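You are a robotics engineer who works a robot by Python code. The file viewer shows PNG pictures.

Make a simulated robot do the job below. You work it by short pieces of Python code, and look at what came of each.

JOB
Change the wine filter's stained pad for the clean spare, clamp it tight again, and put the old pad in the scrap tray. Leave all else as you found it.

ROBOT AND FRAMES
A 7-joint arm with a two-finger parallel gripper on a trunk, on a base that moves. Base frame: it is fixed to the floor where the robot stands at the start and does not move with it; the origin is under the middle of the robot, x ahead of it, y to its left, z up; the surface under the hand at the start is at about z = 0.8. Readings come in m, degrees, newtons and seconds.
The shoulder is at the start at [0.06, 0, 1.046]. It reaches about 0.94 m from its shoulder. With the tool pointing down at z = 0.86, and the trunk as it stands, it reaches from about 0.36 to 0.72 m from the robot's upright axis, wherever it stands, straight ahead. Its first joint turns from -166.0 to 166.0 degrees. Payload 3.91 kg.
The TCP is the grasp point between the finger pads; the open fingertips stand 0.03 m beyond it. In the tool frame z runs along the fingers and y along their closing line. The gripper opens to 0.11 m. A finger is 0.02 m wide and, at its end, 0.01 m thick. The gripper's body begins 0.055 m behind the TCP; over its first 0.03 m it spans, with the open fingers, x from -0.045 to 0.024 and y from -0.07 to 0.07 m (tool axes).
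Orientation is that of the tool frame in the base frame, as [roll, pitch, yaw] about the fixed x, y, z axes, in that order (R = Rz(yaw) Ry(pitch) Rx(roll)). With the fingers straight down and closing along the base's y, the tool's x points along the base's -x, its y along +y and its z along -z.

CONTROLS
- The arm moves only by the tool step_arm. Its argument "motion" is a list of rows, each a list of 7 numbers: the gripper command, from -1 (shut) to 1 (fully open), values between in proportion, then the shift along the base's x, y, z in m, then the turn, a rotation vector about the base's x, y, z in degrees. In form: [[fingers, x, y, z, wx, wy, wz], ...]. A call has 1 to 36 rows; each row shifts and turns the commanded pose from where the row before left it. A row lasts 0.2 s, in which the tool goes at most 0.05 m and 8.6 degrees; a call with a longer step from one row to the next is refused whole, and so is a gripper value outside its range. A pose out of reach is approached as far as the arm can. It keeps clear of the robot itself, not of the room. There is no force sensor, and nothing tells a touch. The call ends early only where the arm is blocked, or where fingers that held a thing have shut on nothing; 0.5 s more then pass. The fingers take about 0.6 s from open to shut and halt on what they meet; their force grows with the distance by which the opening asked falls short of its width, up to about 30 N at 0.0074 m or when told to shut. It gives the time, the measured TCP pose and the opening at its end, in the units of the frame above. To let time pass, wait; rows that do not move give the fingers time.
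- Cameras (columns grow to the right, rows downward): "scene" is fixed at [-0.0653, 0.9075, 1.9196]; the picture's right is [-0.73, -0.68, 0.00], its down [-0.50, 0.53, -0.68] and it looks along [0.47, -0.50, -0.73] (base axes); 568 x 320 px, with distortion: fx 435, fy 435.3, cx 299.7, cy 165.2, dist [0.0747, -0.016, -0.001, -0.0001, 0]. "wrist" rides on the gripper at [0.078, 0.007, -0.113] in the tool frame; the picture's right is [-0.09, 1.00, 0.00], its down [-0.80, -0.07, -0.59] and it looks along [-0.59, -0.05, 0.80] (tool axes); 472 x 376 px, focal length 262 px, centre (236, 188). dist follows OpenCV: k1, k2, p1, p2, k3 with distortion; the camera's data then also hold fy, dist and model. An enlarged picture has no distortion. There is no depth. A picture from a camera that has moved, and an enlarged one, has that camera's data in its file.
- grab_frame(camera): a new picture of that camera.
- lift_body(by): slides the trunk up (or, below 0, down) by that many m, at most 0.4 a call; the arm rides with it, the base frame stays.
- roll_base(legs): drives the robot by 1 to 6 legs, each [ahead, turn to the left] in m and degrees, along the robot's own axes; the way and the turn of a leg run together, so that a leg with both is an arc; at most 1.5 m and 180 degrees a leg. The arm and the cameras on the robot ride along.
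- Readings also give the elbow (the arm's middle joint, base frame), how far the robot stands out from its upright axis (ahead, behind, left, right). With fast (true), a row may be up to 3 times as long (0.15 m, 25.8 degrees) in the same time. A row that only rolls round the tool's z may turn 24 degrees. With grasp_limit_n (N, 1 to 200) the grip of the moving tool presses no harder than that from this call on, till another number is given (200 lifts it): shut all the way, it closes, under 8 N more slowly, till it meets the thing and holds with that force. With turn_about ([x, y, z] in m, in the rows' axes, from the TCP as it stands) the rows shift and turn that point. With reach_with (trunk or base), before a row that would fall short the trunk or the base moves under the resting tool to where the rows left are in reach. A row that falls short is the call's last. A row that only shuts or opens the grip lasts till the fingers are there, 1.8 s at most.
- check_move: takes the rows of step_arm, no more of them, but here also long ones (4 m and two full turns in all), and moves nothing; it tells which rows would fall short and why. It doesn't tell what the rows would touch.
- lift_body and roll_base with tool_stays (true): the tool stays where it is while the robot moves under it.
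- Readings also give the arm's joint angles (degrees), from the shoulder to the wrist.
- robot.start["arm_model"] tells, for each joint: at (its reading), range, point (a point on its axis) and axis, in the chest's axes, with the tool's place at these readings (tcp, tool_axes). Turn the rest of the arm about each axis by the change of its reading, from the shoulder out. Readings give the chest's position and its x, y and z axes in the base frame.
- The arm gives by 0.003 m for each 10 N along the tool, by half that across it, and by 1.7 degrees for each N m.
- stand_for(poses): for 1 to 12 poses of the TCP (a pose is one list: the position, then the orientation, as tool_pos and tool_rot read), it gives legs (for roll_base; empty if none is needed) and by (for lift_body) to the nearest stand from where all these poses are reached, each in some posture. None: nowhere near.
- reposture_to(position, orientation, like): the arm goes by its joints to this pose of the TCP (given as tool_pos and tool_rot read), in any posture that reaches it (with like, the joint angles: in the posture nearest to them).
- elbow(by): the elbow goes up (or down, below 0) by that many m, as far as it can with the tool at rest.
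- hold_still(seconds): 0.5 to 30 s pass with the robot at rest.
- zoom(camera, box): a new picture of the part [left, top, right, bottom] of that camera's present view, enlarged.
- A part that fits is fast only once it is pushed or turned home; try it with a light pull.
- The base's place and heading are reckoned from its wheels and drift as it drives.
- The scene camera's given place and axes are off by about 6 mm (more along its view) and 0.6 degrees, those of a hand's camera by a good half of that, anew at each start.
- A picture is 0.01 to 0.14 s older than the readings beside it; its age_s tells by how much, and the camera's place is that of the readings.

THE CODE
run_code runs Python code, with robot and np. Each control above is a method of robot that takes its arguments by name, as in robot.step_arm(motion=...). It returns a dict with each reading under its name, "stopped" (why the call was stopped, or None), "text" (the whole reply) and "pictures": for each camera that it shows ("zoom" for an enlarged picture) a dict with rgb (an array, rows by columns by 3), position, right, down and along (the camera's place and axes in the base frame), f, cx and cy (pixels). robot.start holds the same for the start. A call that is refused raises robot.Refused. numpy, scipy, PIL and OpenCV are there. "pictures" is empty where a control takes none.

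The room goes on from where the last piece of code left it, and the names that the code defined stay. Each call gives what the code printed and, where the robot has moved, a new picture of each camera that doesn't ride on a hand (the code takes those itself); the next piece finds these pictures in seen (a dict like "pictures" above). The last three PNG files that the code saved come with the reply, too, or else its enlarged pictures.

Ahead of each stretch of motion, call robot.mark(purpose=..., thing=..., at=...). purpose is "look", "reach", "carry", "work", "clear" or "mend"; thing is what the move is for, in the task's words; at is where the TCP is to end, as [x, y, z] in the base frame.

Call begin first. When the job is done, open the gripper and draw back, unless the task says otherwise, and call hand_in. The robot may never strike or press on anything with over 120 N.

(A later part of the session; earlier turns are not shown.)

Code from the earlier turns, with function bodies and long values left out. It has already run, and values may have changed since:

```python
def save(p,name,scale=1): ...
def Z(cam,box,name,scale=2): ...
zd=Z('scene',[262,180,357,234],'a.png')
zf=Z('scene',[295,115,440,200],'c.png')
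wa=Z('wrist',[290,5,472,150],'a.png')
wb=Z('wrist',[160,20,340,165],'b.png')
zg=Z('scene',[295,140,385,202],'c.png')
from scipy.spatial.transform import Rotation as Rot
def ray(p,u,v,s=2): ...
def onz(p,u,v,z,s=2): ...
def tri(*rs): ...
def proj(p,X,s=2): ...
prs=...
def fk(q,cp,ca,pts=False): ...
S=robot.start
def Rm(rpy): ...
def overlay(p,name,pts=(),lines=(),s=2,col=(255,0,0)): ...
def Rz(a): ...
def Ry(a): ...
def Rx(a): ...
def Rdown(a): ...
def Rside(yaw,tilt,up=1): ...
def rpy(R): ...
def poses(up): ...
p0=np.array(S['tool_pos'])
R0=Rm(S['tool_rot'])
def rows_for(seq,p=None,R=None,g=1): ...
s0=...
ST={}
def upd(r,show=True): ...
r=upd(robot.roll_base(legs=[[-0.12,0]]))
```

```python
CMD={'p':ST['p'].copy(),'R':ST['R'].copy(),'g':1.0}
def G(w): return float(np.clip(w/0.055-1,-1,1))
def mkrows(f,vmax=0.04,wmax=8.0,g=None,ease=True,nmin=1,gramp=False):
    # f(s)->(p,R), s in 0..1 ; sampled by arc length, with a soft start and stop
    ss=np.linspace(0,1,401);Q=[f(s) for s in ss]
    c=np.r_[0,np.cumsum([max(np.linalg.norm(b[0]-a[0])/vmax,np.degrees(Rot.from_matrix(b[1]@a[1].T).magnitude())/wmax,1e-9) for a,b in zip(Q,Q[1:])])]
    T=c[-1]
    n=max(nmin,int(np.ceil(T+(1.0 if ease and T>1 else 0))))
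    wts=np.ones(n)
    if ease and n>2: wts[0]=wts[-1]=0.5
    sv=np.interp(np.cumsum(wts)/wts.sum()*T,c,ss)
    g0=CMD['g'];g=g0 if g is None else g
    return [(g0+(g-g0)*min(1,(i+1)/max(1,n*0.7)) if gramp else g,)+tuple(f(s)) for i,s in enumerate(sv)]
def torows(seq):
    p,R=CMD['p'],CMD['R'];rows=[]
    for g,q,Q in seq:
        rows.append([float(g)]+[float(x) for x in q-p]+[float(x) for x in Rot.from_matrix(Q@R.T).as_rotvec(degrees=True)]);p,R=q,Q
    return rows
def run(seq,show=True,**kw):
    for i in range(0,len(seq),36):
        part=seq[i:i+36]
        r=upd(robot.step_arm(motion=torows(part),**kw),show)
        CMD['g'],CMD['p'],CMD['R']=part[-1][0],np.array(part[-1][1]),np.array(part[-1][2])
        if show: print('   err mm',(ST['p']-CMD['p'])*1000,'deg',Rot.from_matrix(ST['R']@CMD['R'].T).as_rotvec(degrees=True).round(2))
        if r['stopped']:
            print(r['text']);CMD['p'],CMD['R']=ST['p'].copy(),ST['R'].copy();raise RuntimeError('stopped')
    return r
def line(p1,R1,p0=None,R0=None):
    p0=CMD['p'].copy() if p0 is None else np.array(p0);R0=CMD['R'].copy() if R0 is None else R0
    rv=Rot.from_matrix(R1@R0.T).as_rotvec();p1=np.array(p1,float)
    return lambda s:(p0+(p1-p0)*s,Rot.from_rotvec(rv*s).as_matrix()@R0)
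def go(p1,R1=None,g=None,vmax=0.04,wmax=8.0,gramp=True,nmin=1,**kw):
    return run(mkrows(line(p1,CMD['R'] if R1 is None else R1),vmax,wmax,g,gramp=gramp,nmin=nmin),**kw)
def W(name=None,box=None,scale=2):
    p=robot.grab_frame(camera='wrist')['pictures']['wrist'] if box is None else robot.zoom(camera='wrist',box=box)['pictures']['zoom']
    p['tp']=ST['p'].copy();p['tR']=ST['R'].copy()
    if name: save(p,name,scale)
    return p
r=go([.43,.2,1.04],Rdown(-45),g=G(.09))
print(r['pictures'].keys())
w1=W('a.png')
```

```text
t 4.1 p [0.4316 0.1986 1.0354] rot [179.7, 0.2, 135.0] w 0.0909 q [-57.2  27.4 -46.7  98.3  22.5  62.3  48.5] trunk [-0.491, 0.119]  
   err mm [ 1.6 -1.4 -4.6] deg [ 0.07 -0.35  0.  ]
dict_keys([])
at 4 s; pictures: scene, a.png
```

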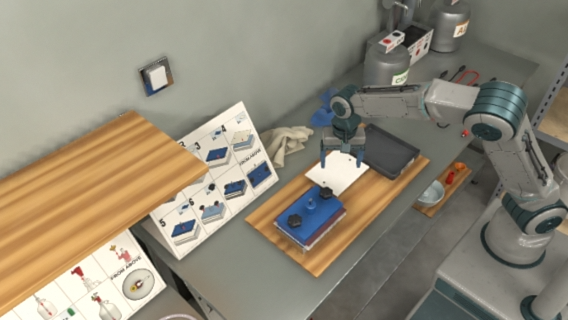

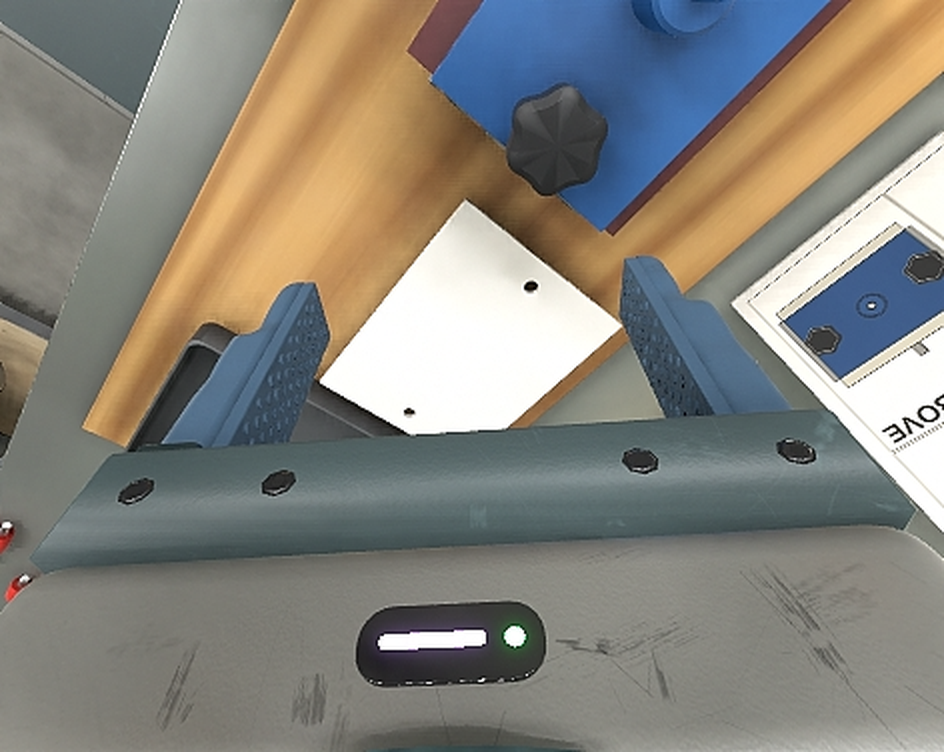

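```python
print(ST['r']['text'])
w1a=W('a.png',[190,0,350,128]);w1b=W('b.png',[150,85,330,228])
r=go([.457,.232,.975],Rdown(-120),g=G(.058))
print(r['text'])
w2=W('c.png')
```

```text
clock: 4.1
tool_pos: [0.4316, 0.1986, 1.0354]
tool_rot: [179.7, 0.2, 135.0]
gripper_width: 0.0909
joint angles: [-57.2, 27.4, -46.7, 98.3, 22.5, 62.3, 48.5]
elbow: [0.0734, 0.149, 1.3716]
joints allow a turn about the tool's z of: [150.0, -290.0]
trunk travel left (down, up): [-0.491, 0.119]
robot x, y, heading: [-0.1155, -0.0042, 0.1]
stands out: [0.605, 0.249, 0.285, 0.258]
chest position: [-0.093, 0.0103, 1.053]
chest axes: [[0.9997, -0.0006, -0.0238], [0.0004, 1.0, -0.0094], [0.0238, 0.0094, 0.9997]]
t 6.6 p [0.4578 0.2302 0.972 ] rot [-179.9, 0.4, 60.2] w 0.0581 q [-62.7  43.7 -58.2  94.3  40.6  64.1 113.6] trunk [-0.491, 0.119]  
   err mm [ 0.8 -1.8 -3. ] deg [-0.3   0.29  0.2 ]
clock: 6.6
tool_pos: [0.4578, 0.2302, 0.972]
tool_rot: [-179.9, 0.4, 60.2]
gripper_width: 0.0581
joint angles: [-62.7, 43.7, -58.2, 94.3, 40.6, 64.1, 113.6]
elbow: [0.0996, 0.2319, 1.3065]
joints allow a turn about the tool's z of: [70.0, -360.0]
trunk travel left (down, up): [-0.491, 0.119]
robot x, y, heading: [-0.1153, -0.0042, 0.1]
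stands out: [0.643, 0.249, 0.321, 0.258]
chest position: [-0.0928, 0.0098, 1.0531]
chest axes: [[0.9997, 0.0, -0.0238], [-0.0002, 1.0, -0.0089], [0.0238, 0.0089, 0.9997]]
at 7 s; pictures: scene, a.png, b.png, c.png
```

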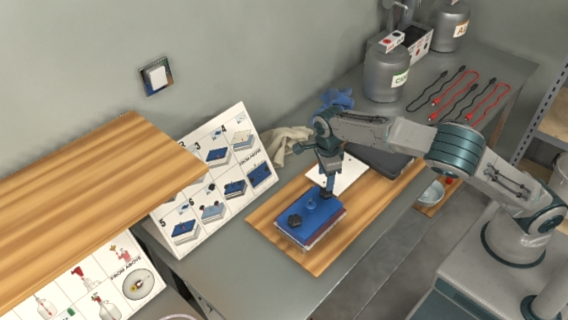

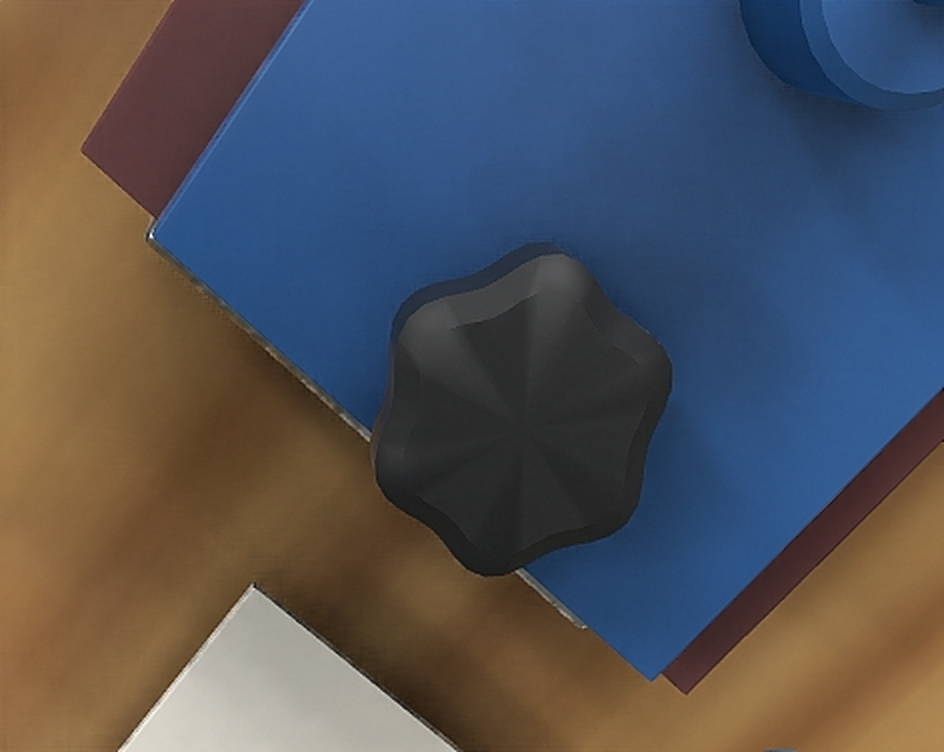

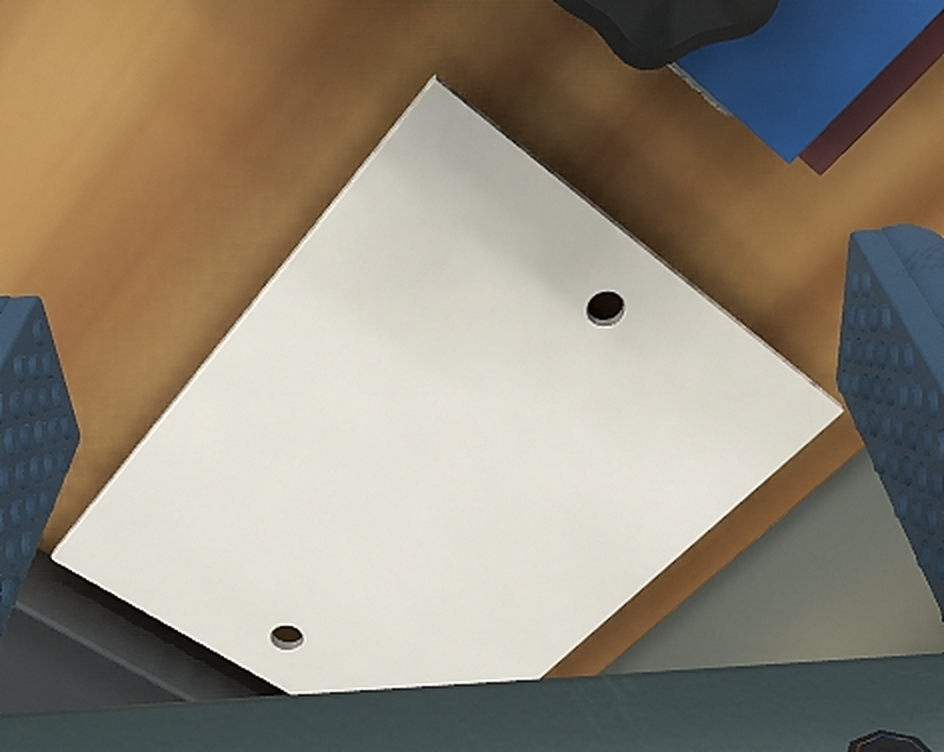

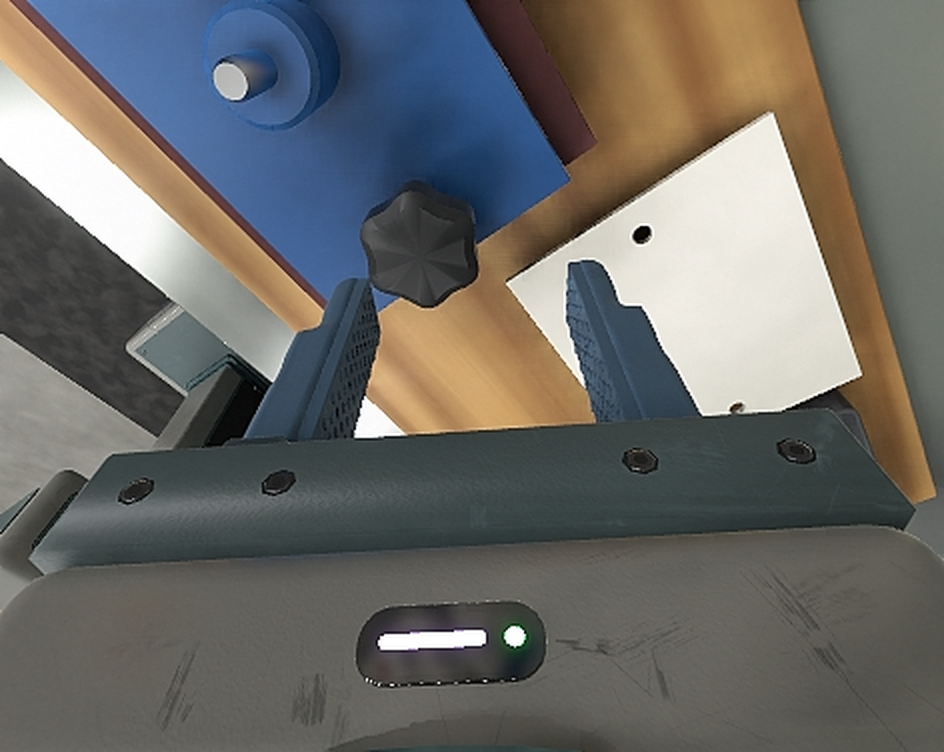

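```python
w2a=W('a.png',[155,50,315,178]);w2b=W('b.png',[240,45,450,212]);w2c=W('c.png',[80,0,200,96])
```

```text
at 7 s; pictures: a.png, b.png, c.png
```

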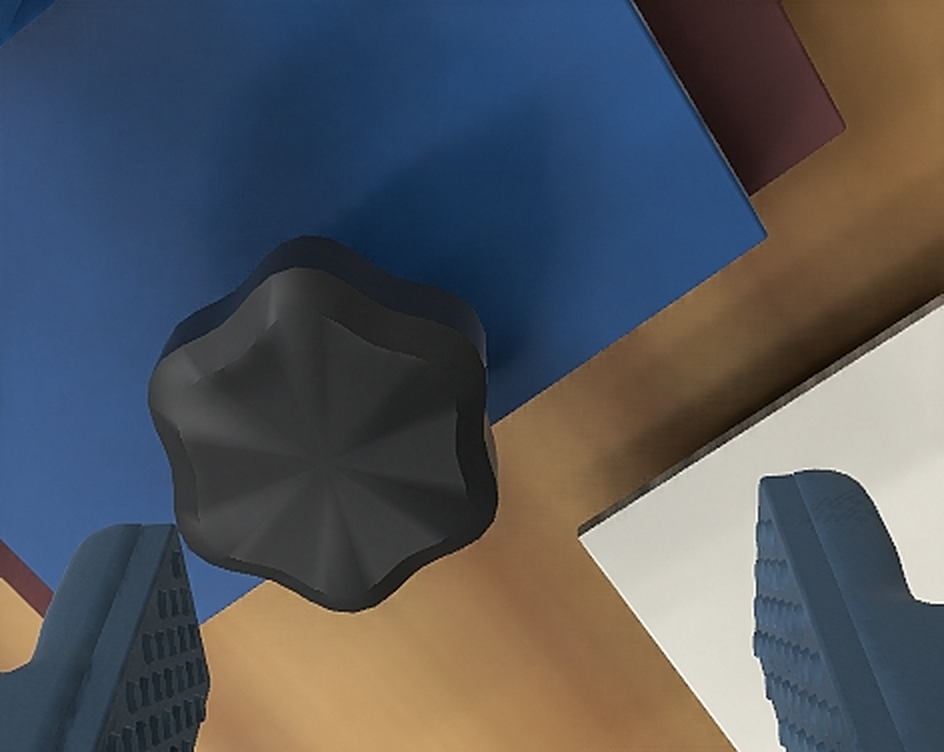

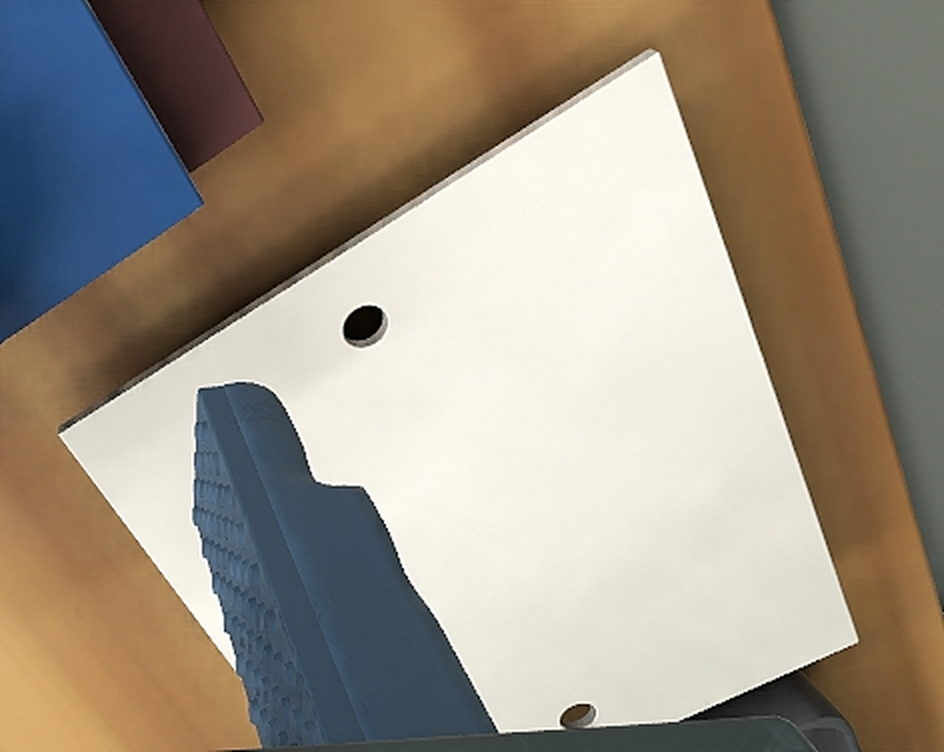

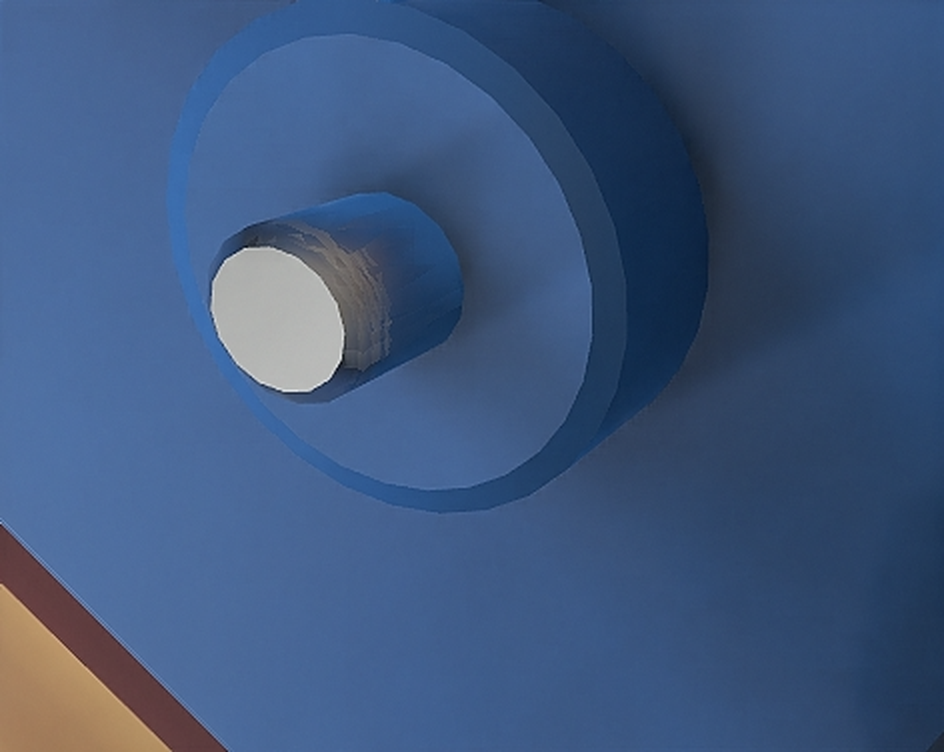

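```python
from scipy.optimize import least_squares
for p in (wa,wb): p['tp']=np.array(S['tool_pos']);p['tR']=Rm(S['tool_rot']);p['pre']=True
OBS=[]
def ob(name,p,u,v,sig=1.5): OBS.append((name,p,u,v,sig))
for k,(a,b) in prs.items(): ob('s_'+k,wa,*a);ob('s_'+k,zg,*b)
ob('board',wb,194,688,3);ob('board',zf,530,59,3)
for k,q in {'nearL':(435,77),'farL':(843,409),'nearR':(52,557),'hL':(605,308),'hR':(287,637)}.items(): ob('s_'+k,w1b,*q)
for k,q in {'nearL':(59,433),'farL':(659,53),'farR':(858,641),'hL':(365.5,326),'hR':(577.5,716)}.items(): ob('s_'+k,w2b,*q)
ob('kR',w1a,522,432,3);ob('kR',w2a,325,467,3);ob('kR',zd,765,133,3)
ob('p_farR',w1a,652,681);ob('p_farR',w2a,767,237);ob('p_farR',zd,644,56)
ob('o_farR',w1a,687,694);ob('o_farR',w2a,846,128);ob('o_farR',zd,600,71)
ob('o_nearR',w1a,82,151);ob('o_nearR',zd,1008,350)
ob('p_nearR',w1a,153,237);ob('p_nearR',zd,966,274)
ob('noz',w2c,278,319);ob('noz',zd,586,228)
ob('boss',w2c,389,268,4);ob('boss',zd,584,283,3)
FOB=[(w2a,.0581,1,-1,176,525),(w2a,.0581,-1,-1,210,688),(w2a,.0581,1,1,760,478),(w2a,.0581,-1,1,754,645),(w1b,.0909,1,-1,39,297),(w1b,.0909,-1,-1,80,437),(w1b,.0909,1,1,850,235),(w1b,.0909,-1,1,836,380)]
CAL=np.zeros(18)
def cal(p,c=None):
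    c=CAL if c is None else c
    q={k:p[k] for k in ('f','cx','cy','rgb')}
    A=np.array([p['right'],p['down'],p['along']]).T;pos=np.array(p['position'])
    if 'tp' in p:
        D=Rot.from_rotvec(p['tR']@c[3:6]).as_matrix();pos=pos+p['tR']@c[0:3];A=D@A
        if p.get('pre'): D=Rz(np.degrees(c[14]));pos=D@pos+np.array([c[12],c[13],0]);A=D@A
    else:
        pos=pos+c[6:9];A=Rot.from_rotvec(c[9:12]).as_matrix()@A
    q['position']=pos;q['right'],q['down'],q['along']=A.T
    return q
PRI=np.array([.003]*3+[.006]*3+[.007]*3+[.01]*3+[.005,.005,.005]+[.001,.001,.001])
LEVEL=[['s_'+k for k in prs],['p_farR','p_nearR'],['o_farR','o_nearR']]
VERT=[['noz','boss']]
def bundle(verbose=True):
    global CAL,PT
    names=sorted({o[0] for o in OBS});names=[n for n in names if sum(o[0]==n for o in OBS)>1]
    X0=np.concatenate([tri(*[ray(cal(o[1]),o[2],o[3]) for o in OBS if o[0]==n])[0] for n in names])
    O=[o for o in OBS if o[0] in names]
    def res(x):
        c=x[:18];X=dict(zip(names,x[18:].reshape(-1,3)));r=[];C={}
        for n,p,u,v,sg in O:
            if id(p) not in C: C[id(p)]=cal(p,c)
            sg2=np.hypot(sg,2*p['f']*0.0012) if 'tp' in p else sg
            r+=list((proj(C[id(p)],X[n])-[u,v])/sg2)
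        for p,w_,sx,sy,u,v in FOB:
            r+=list((proj(cal(p,c),p['tp']+p['tR']@np.array([sx*(.01+c[15]),sy*(w_/2+c[16]),.03+c[17]]))-[u,v])/[3,5])
        for L in LEVEL:
            z=np.array([X[n][2] for n in L if n in X]);r+=list((z-z.mean())/.0002)
        for a,b in VERT: r+=list((X[a]-X[b])[:2]/.0002)
        return np.r_[r,c/PRI]
    s=least_squares(res,np.r_[CAL,X0],x_scale=.001,loss='soft_l1',f_scale=2)
    CAL=s.x[:18];PT=dict(zip(names,s.x[18:].reshape(-1,3)))
    sd=np.sqrt(np.diag(np.linalg.inv(s.jac.T@s.jac)))
    print('cost',s.cost,'n',len(s.fun));print('cal',CAL*1000);print('sd',sd[:18]*1000)
    if verbose:
        for i,n in enumerate(names): print(n,PT[n],(sd[18+3*i:21+3*i]*1000).round(1))
    print('big',[(o[0],s.fun[2*i:2*i+2].round(1)) for i,o in enumerate(O) if np.abs(s.fun[2*i:2*i+2]).max()>2])
bundle()
c=cal(w2a);k=PT['kR']
for q in [(300,268),(478,362),(494,520),(352,611),(186,552),(151,388)]:
    d=onz(c,*q,k[2]-.003)-k;print(np.hypot(*d[:2]).round(4),np.degrees(np.arctan2(d[1],d[0])).round(1))
```

```text
cost 7.3299828306271095 n 128
cal [-3.0085 -0.333   0.1516 -3.9504  1.8278 -3.6991 -0.4755  2.0414  5.2768 -3.4562  4.9125 -0.0605 -0.5495  0.6985 -0.7193 -0.4445  0.4899  0.0987]
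sd [0.7299 0.4341 1.184  1.878  2.6682 3.4074 3.9903 3.9667 5.3229 3.0251 3.082  3.589  1.0369 1.6242 2.4895 0.2199 0.251  0.953 ]
board [ 0.6203 -0.1825  0.8102] [2.4 2.4 4. ]
boss [0.4435 0.3112 0.9191] [0.5 0.5 1.5]
kR [0.4444 0.241  0.9155] [0.4 0.4 1.4]
noz [0.4435 0.3111 0.9408] [0.5 0.5 1.3]
o_farR [0.5142 0.2251 0.8689] [0.4 0.4 1.5]
o_nearR [0.3755 0.2223 0.8688] [0.5 0.5 1.5]
p_farR [0.4992 0.2249 0.8871] [0.3 0.4 1.5]
p_nearR [0.3907 0.2226 0.8871] [0.4 0.5 1.5]
s_farL [0.5845 0.1823 0.8349] [0.6 0.6 1.7]
s_farR [0.5876 0.0075 0.8349] [0.9 1.1 1.7]
s_hL [0.5156 0.1631 0.8349] [0.4 0.5 1.7]
s_hR [0.5181 0.0239 0.8348] [0.8 1.  1.7]
s_nearL [0.446  0.1798 0.8348] [0.4 0.5 1.7]
s_nearR [0.449  0.0048 0.8348] [0.8 1.  1.7]
big []
0.0222 60.1
0.0212 -1.9
0.0215 -57.6
0.021 -119.8
0.0223 179.7
0.0218 122.5
at 7 s; pictures: none, as the robot has not moved
```

```python
def sync(): CMD['p'],CMD['R']=ST['p'].copy(),ST['R'].copy()
def bez(pts,R1=None,Rf=None):
    pts=[CMD['p'].copy()]+[np.array(x,float) for x in pts];R0=CMD['R'].copy()
    rv=Rot.from_matrix((R0 if R1 is None else R1)@R0.T).as_rotvec()
    def f(s):
        q=pts
        while len(q)>1: q=[a+(b-a)*s for a,b in zip(q,q[1:])]
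        return q[0],(Rf(s) if Rf else Rot.from_rotvec(rv*min(1,s*1.25)).as_matrix()@R0)
    return f
KR=np.array([.4444,.2410,.926])
sync()
r=run(mkrows(bez([KR+[0,0,.04],KR+[0,0,.03],KR],Rdown(-120)),vmax=.015))
w3=W('a.png',[150,70,330,214])
print(onz(cal(w3),472,376,.9155))
```

```text
t 7.8 p [0.4425 0.2396 0.9263] rot [179.7, -0.1, 60.0] w 0.0581 q [-64.   46.5 -56.3  98.4  44.9  58.6 111.9] trunk [-0.491, 0.119]  
   err mm [-1.9 -1.4  0.3] deg [-0.06 -0.31 -0.  ]
[0.4547 0.2503 0.9155]
at 8 s; pictures: scene, a.png
```

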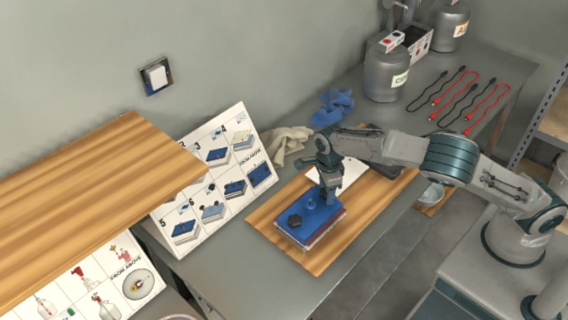

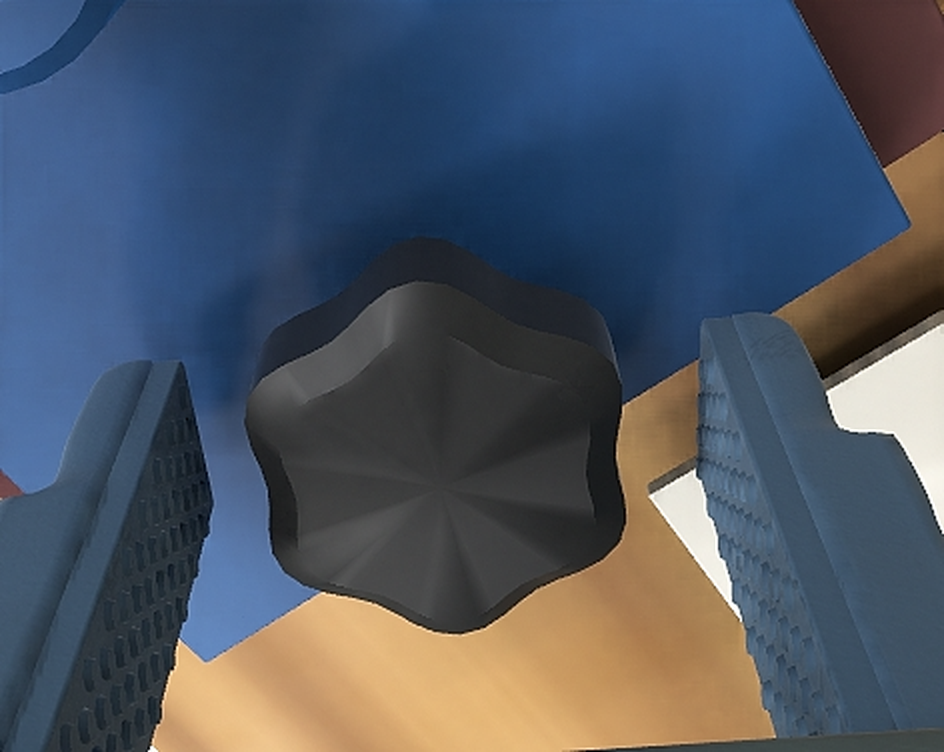

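```python
ob('kR',w3,442,491,3);ob('p_farR',w3,911,225);ob('p_nearR',w3,206,662);ob('s_nearL',w3,649,494)
bundle()
print(ST['R'].T@(PT['kR']-ST['p']))
zbefore=Z('scene',[262,195,357,259],'a.png')
```

```text
cost 8.496411972972748 n 136
cal [-2.9266 -0.1355 -0.194  -2.8771  2.6038 -3.4131 -2.1141  4.0714  6.0402 -3.8699  4.234  -0.4163 -0.4443  0.2456 -0.7664 -0.4228  0.5802  0.1516]
sd [0.707  0.3889 1.1578 1.5897 2.3554 3.2894 3.7935 3.7017 5.1514 2.9329 3.0198 3.4863 1.0184 1.5724 2.4778 0.2194 0.2418 0.9526]
board [ 0.6205 -0.1835  0.8095] [2.4 2.2 3.9]
boss [0.4433 0.3115 0.9186] [0.5 0.4 1.4]
kR [0.4443 0.241  0.915 ] [0.3 0.4 1.3]
noz [0.4433 0.3114 0.9403] [0.5 0.4 1.2]
o_farR [0.5143 0.225  0.8681] [0.4 0.4 1.4]
o_nearR [0.3752 0.2223 0.8681] [0.4 0.5 1.4]
p_farR [0.4992 0.2247 0.8861] [0.3 0.3 1.2]
p_nearR [0.3905 0.2226 0.8861] [0.4 0.4 1.2]
s_farL [0.5848 0.1821 0.8341] [0.5 0.6 1.5]
s_farR [0.5878 0.0069 0.8341] [0.9 1.  1.5]
s_hL [0.5157 0.1629 0.8341] [0.4 0.5 1.5]
s_hR [0.5181 0.0233 0.8341] [0.7 0.8 1.5]
s_nearL [0.4458 0.1797 0.8341] [0.3 0.4 1.5]
s_nearR [0.4488 0.0043 0.8341] [0.8 0.9 1.5]
big []
[0.0021 0.0008 0.0113]
at 8 s; pictures: a.png
```

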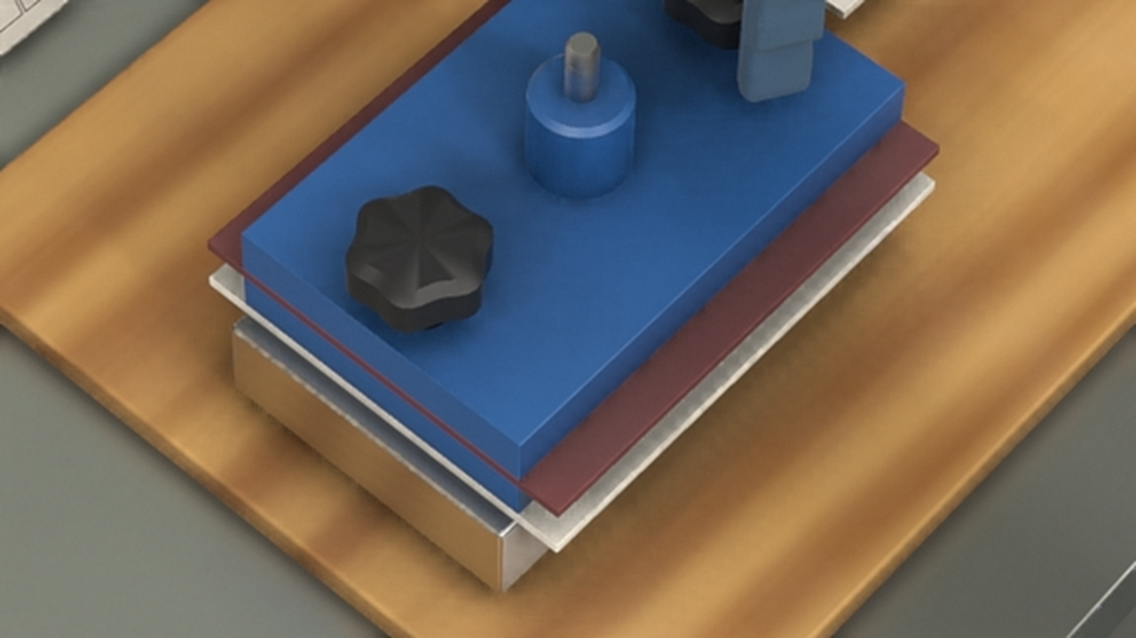

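```python
sync()
KR=np.array([.4443,.2410,.926])
r=run([(G(.048),KR,Rdown(-120)),(-1,KR,Rdown(-120))])
robot.mark(purpose='work',thing="filter's right clamp knob",at=KR.tolist())
def spin(deg,step=20,dz=0,g=None,first=None):
    p0,R0=CMD['p'].copy(),CMD['R'].copy()
    return mkrows(lambda s:(p0+[0,0,dz*s],Rz(deg*s)@R0),wmax=step,g=g)
r=run(spin(60,8))
print(r['text'])
W('a.png',[150,70,330,214]);Z('scene',[262,195,357,259],'b.png');
```

```text
t 8.8 p [0.4446 0.2426 0.9278] rot [-179.8, 0.0, 60.2] w 0.0407 q [-63.7  46.7 -56.   97.8  44.8  59.2 112.1] trunk [-0.491, 0.119]  
   err mm [0.3 1.6 1.8] deg [0.1  0.17 0.2 ]
t 10.9 p [0.445  0.2426 0.928 ] rot [-179.9, 0.0, 119.8] w 0.0407 q [-56.4  40.7 -43.1  97.7  33.4  53.9  60.6] trunk [-0.491, 0.119]  
   err mm [0.7 1.6 2. ] deg [-0.05  0.09 -0.2 ]
clock: 10.9
tool_pos: [0.445, 0.2426, 0.928]
tool_rot: [-179.9, 0.0, 119.8]
gripper_width: 0.0407
joint angles: [-56.4, 40.7, -43.1, 97.7, 33.4, 53.9, 60.6]
elbow: [0.113, 0.207, 1.316]
joints allow a turn about the tool's z of: [130.0, -300.0]
trunk travel left (down, up): [-0.491, 0.119]
robot x, y, heading: [-0.1151, -0.0042, 0.1]
stands out: [0.622, 0.249, 0.339, 0.258]
chest position: [-0.0919, 0.0087, 1.0518]
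chest axes: [[0.9997, 0.0001, -0.0232], [-0.0003, 1.0, -0.0077], [0.0231, 0.0077, 0.9997]]
at 11 s; pictures: scene, a.png, b.png
```

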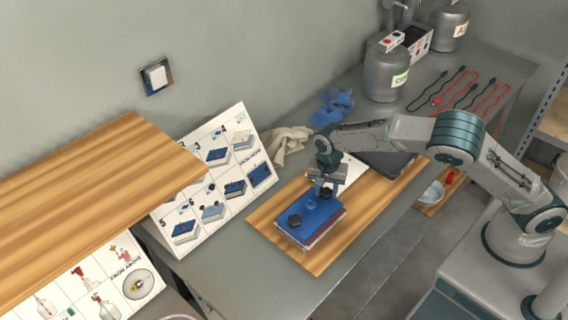

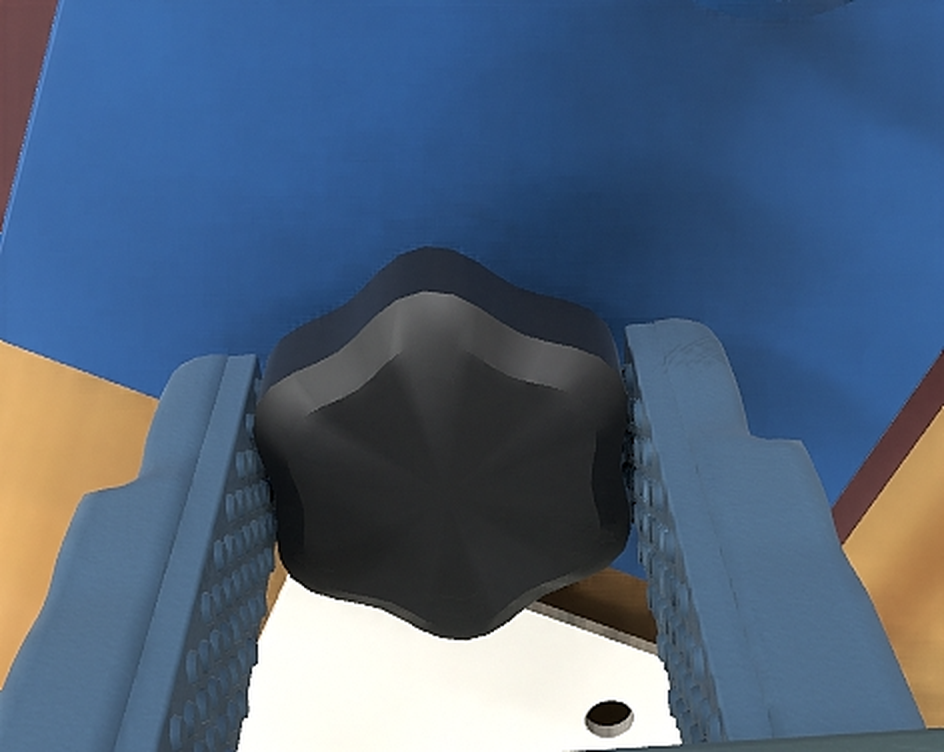

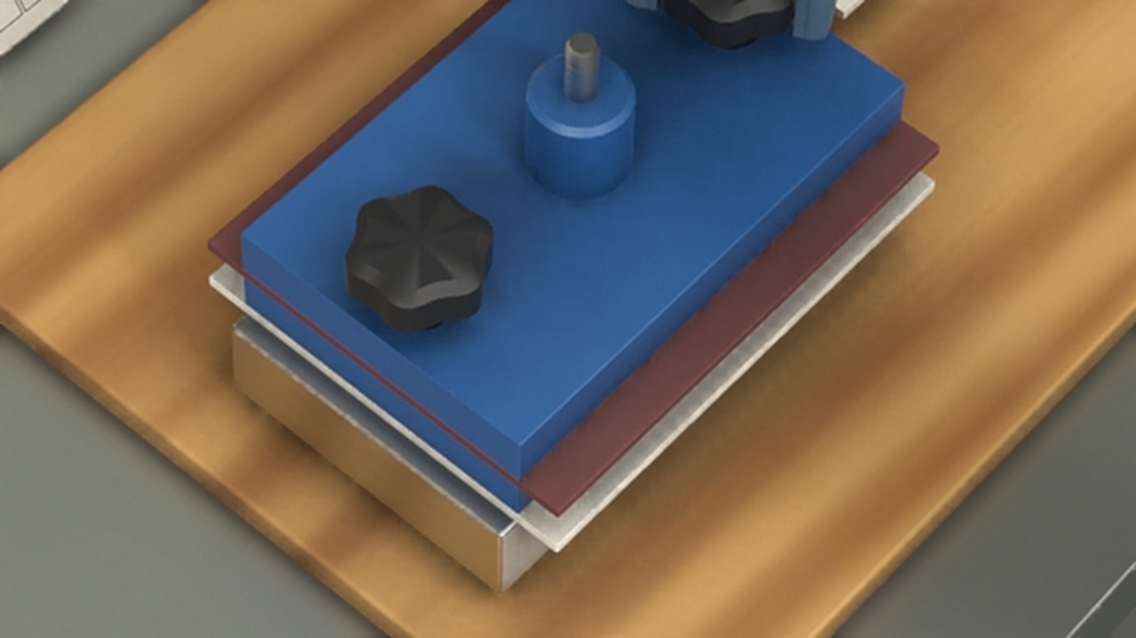

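```python
r=run(spin(240,20))
print(r['text'])
w4=W('a.png',[150,70,330,214]);Z('scene',[295,170,390,224],'b.png');w4f=W('c.png')
```

```text
t 13.8 p [0.4444 0.2416 0.9288] rot [-180.0, -0.2, 0.0] w 0.0407 q [ -15.4   33.8   14.6   98.   -11.1   48.  -145.1] trunk [-0.491, 0.119]  
   err mm [0.1 0.6 2.8] deg [ 0.  -0.2  0. ]
clock: 13.8
tool_pos: [0.4444, 0.2416, 0.9288]
tool_rot: [-180.0, -0.2, 0.0]
gripper_width: 0.0407
joint angles: [-15.4, 33.8, 14.6, 98.0, -11.1, 48.0, -145.1]
elbow: [0.1776, 0.0729, 1.3426]
joints allow a turn about the tool's z of: [360.0, -60.0]
trunk travel left (down, up): [-0.491, 0.119]
robot x, y, heading: [-0.1152, -0.0042, 0.1]
stands out: [0.663, 0.249, 0.298, 0.258]
chest position: [-0.0923, 0.0089, 1.0516]
chest axes: [[0.9997, 0.0005, -0.0229], [-0.0007, 1.0, -0.0078], [0.0229, 0.0079, 0.9997]]
at 14 s; pictures: scene, a.png, b.png, c.png
```

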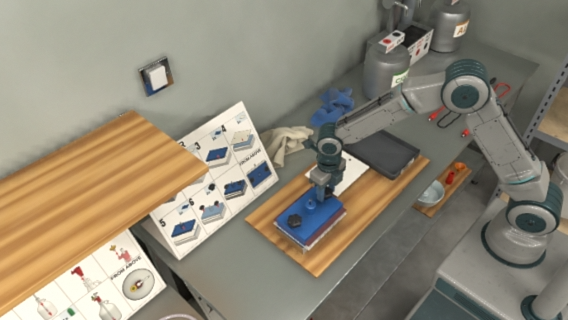

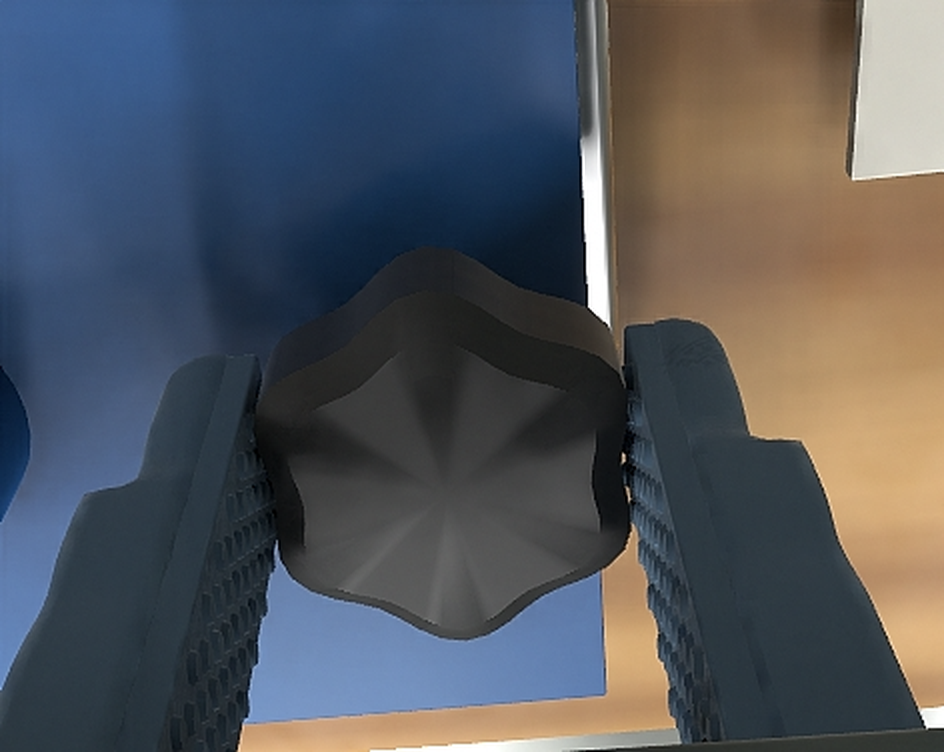

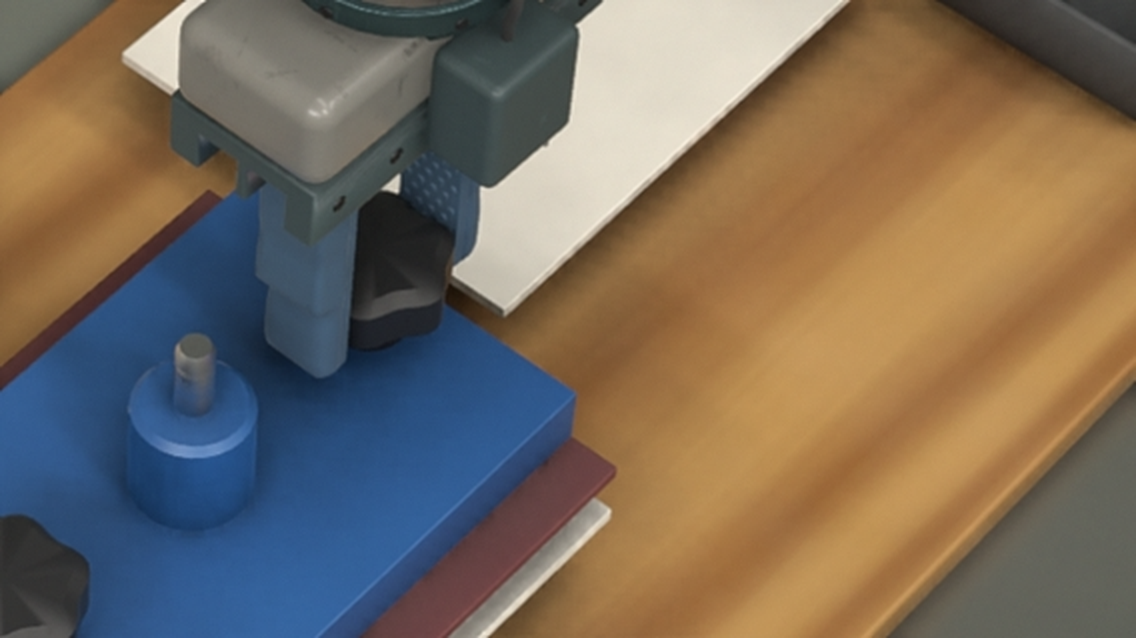

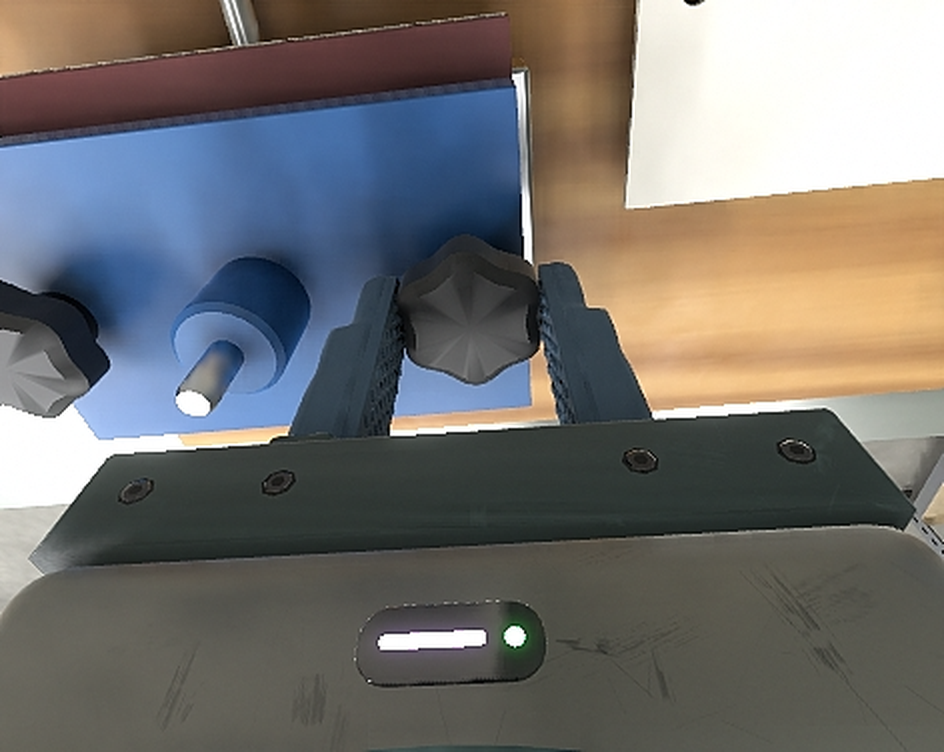

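```python
ob('s_nearL',w4,853,180);ob('p_nearR',w4,606,693)
r=run(spin(25,8,dz=.003))
W('a.png',[150,70,330,214]);Z('scene',[295,170,390,224],'b.png');
```

```text
t 15.1 p [0.4444 0.2414 0.9289] rot [-179.8, -0.1, 24.9] w 0.0407 q [ -10.5   34.6   21.3   98.1  -16.1   48.8 -166.1] trunk [-0.491, 0.119]  
   err mm [ 0.1  0.4 -0.1] deg [ 0.22 -0.01 -0.1 ]
at 15 s; pictures: scene, a.png, b.png
```

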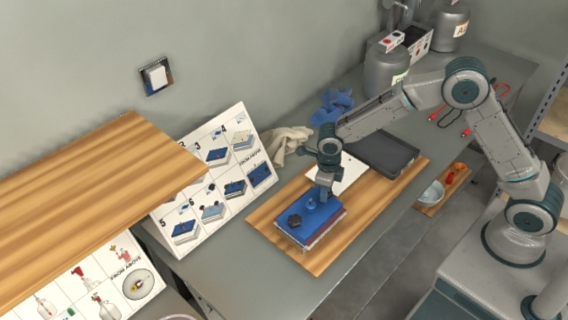

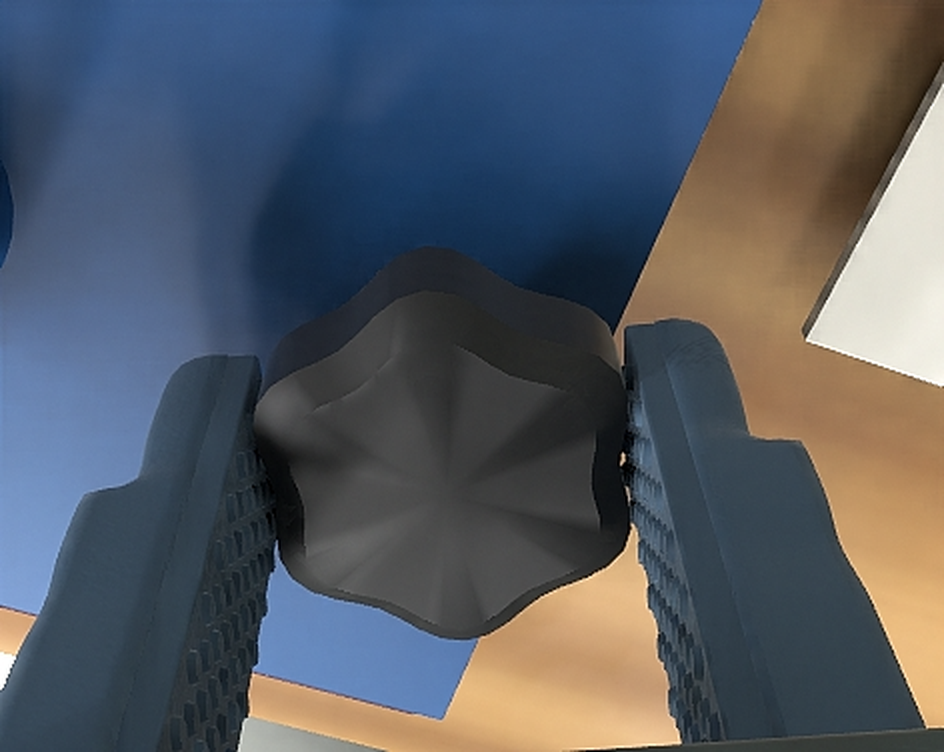

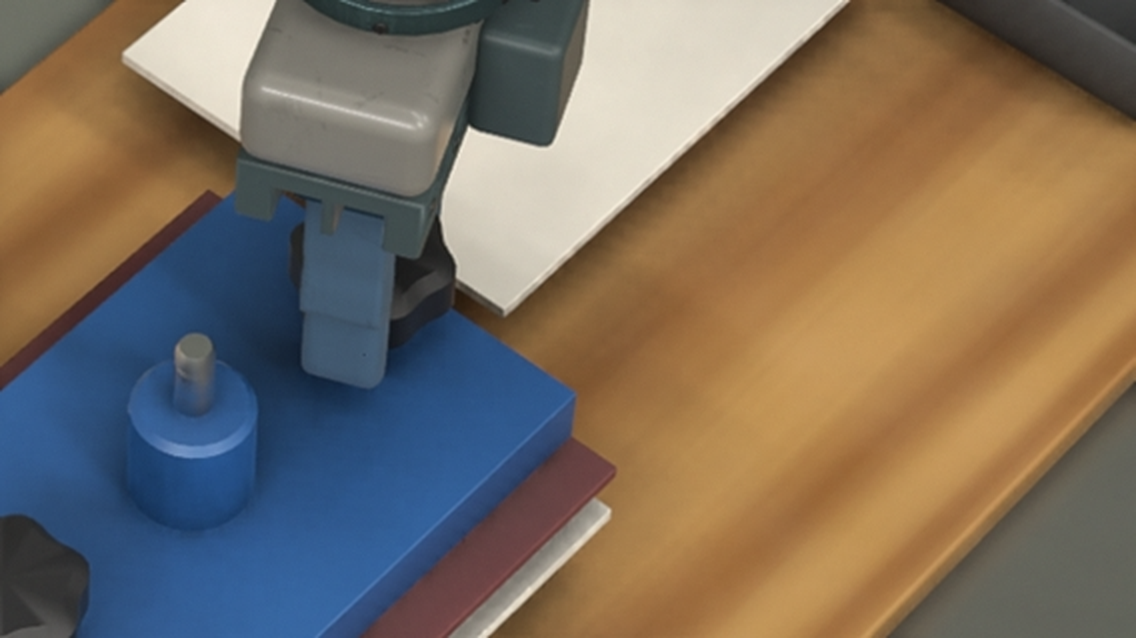

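```python
def spinseq(p,R0,deg,g,step=23.5):
    return [(g,)+x[1:] for x in mkrows(lambda s:(np.array(p),Rz(deg*s)@R0),wmax=step)]
def rewind(deg,dz,wopen=.056):
    p=CMD['p']+[0,0,dz];R=CMD['R']
    seq=[(G(wopen),p,R),(G(wopen),p,R)]+spinseq(p,R,deg,G(wopen))
    return run(seq)
r=rewind(-360,-.002)
w5=W('a.png',[150,70,330,214])
```

```text
t 19.9 p [0.4432 0.2412 0.9295] rot [-180.0, -0.1, 25.1] w 0.0557 q [-65.7  48.2 -59.7  98.2  47.7  60.8 144.9] trunk [-0.491, 0.119]  
   err mm [-1.1  0.2  2.5] deg [ 0.04 -0.09  0.1 ]
at 20 s; pictures: scene, a.png
```

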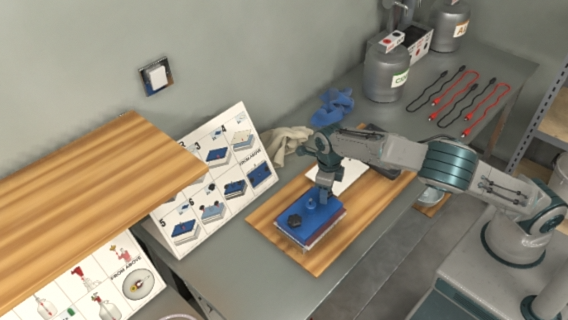

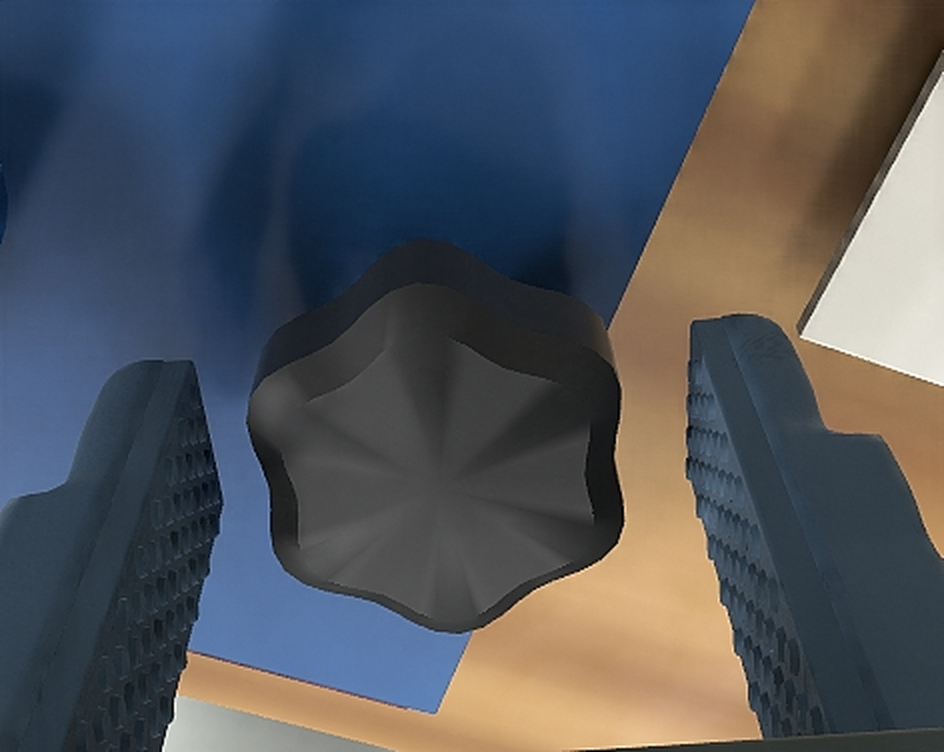

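```python
def unscrew(deg=360,pull=.0035,corr=(0,0,0)):
    p=CMD['p']+corr;R=CMD['R']
    seq=([(G(.047),p,R)] if np.any(corr) else [])+[(-1,p,R)]
    run(seq);z0=ST['p'][2]
    p=p+[0,0,pull]
    r=run([(-1,p,Rz(8)@R)]+spinseq(p,Rz(8)@R,deg-8,-1,22))
    print('rise mm',(ST['p'][2]-z0)*1000);return ST['p'][2]-z0
unscrew(corr=(.0008,0,-.001))
W('a.png',[150,70,330,214]);Z('scene',[295,170,390,224],'b.png');
```

```text
t 20.9 p [0.4446 0.2417 0.929 ] rot [-179.8, 0.1, 24.8] w 0.0404 q [-65.5  48.5 -59.6  97.8  47.8  61.2 145.4] trunk [-0.491, 0.119]  
   err mm [-0.5  0.7  3. ] deg [ 0.14  0.17 -0.2 ]
t 25.0 p [0.4446 0.2411 0.9303] rot [-179.9, -0.2, 25.3] w 0.0404 q [  -7.4   35.    25.5   98.3  -19.1   49.3 -164.3] trunk [-0.491, 0.119]  
   err mm [-0.5  0.1  0.8] deg [ 0.18 -0.14  0.3 ]
rise mm 1.2999999999999678
at 25 s; pictures: scene, a.png, b.png
```

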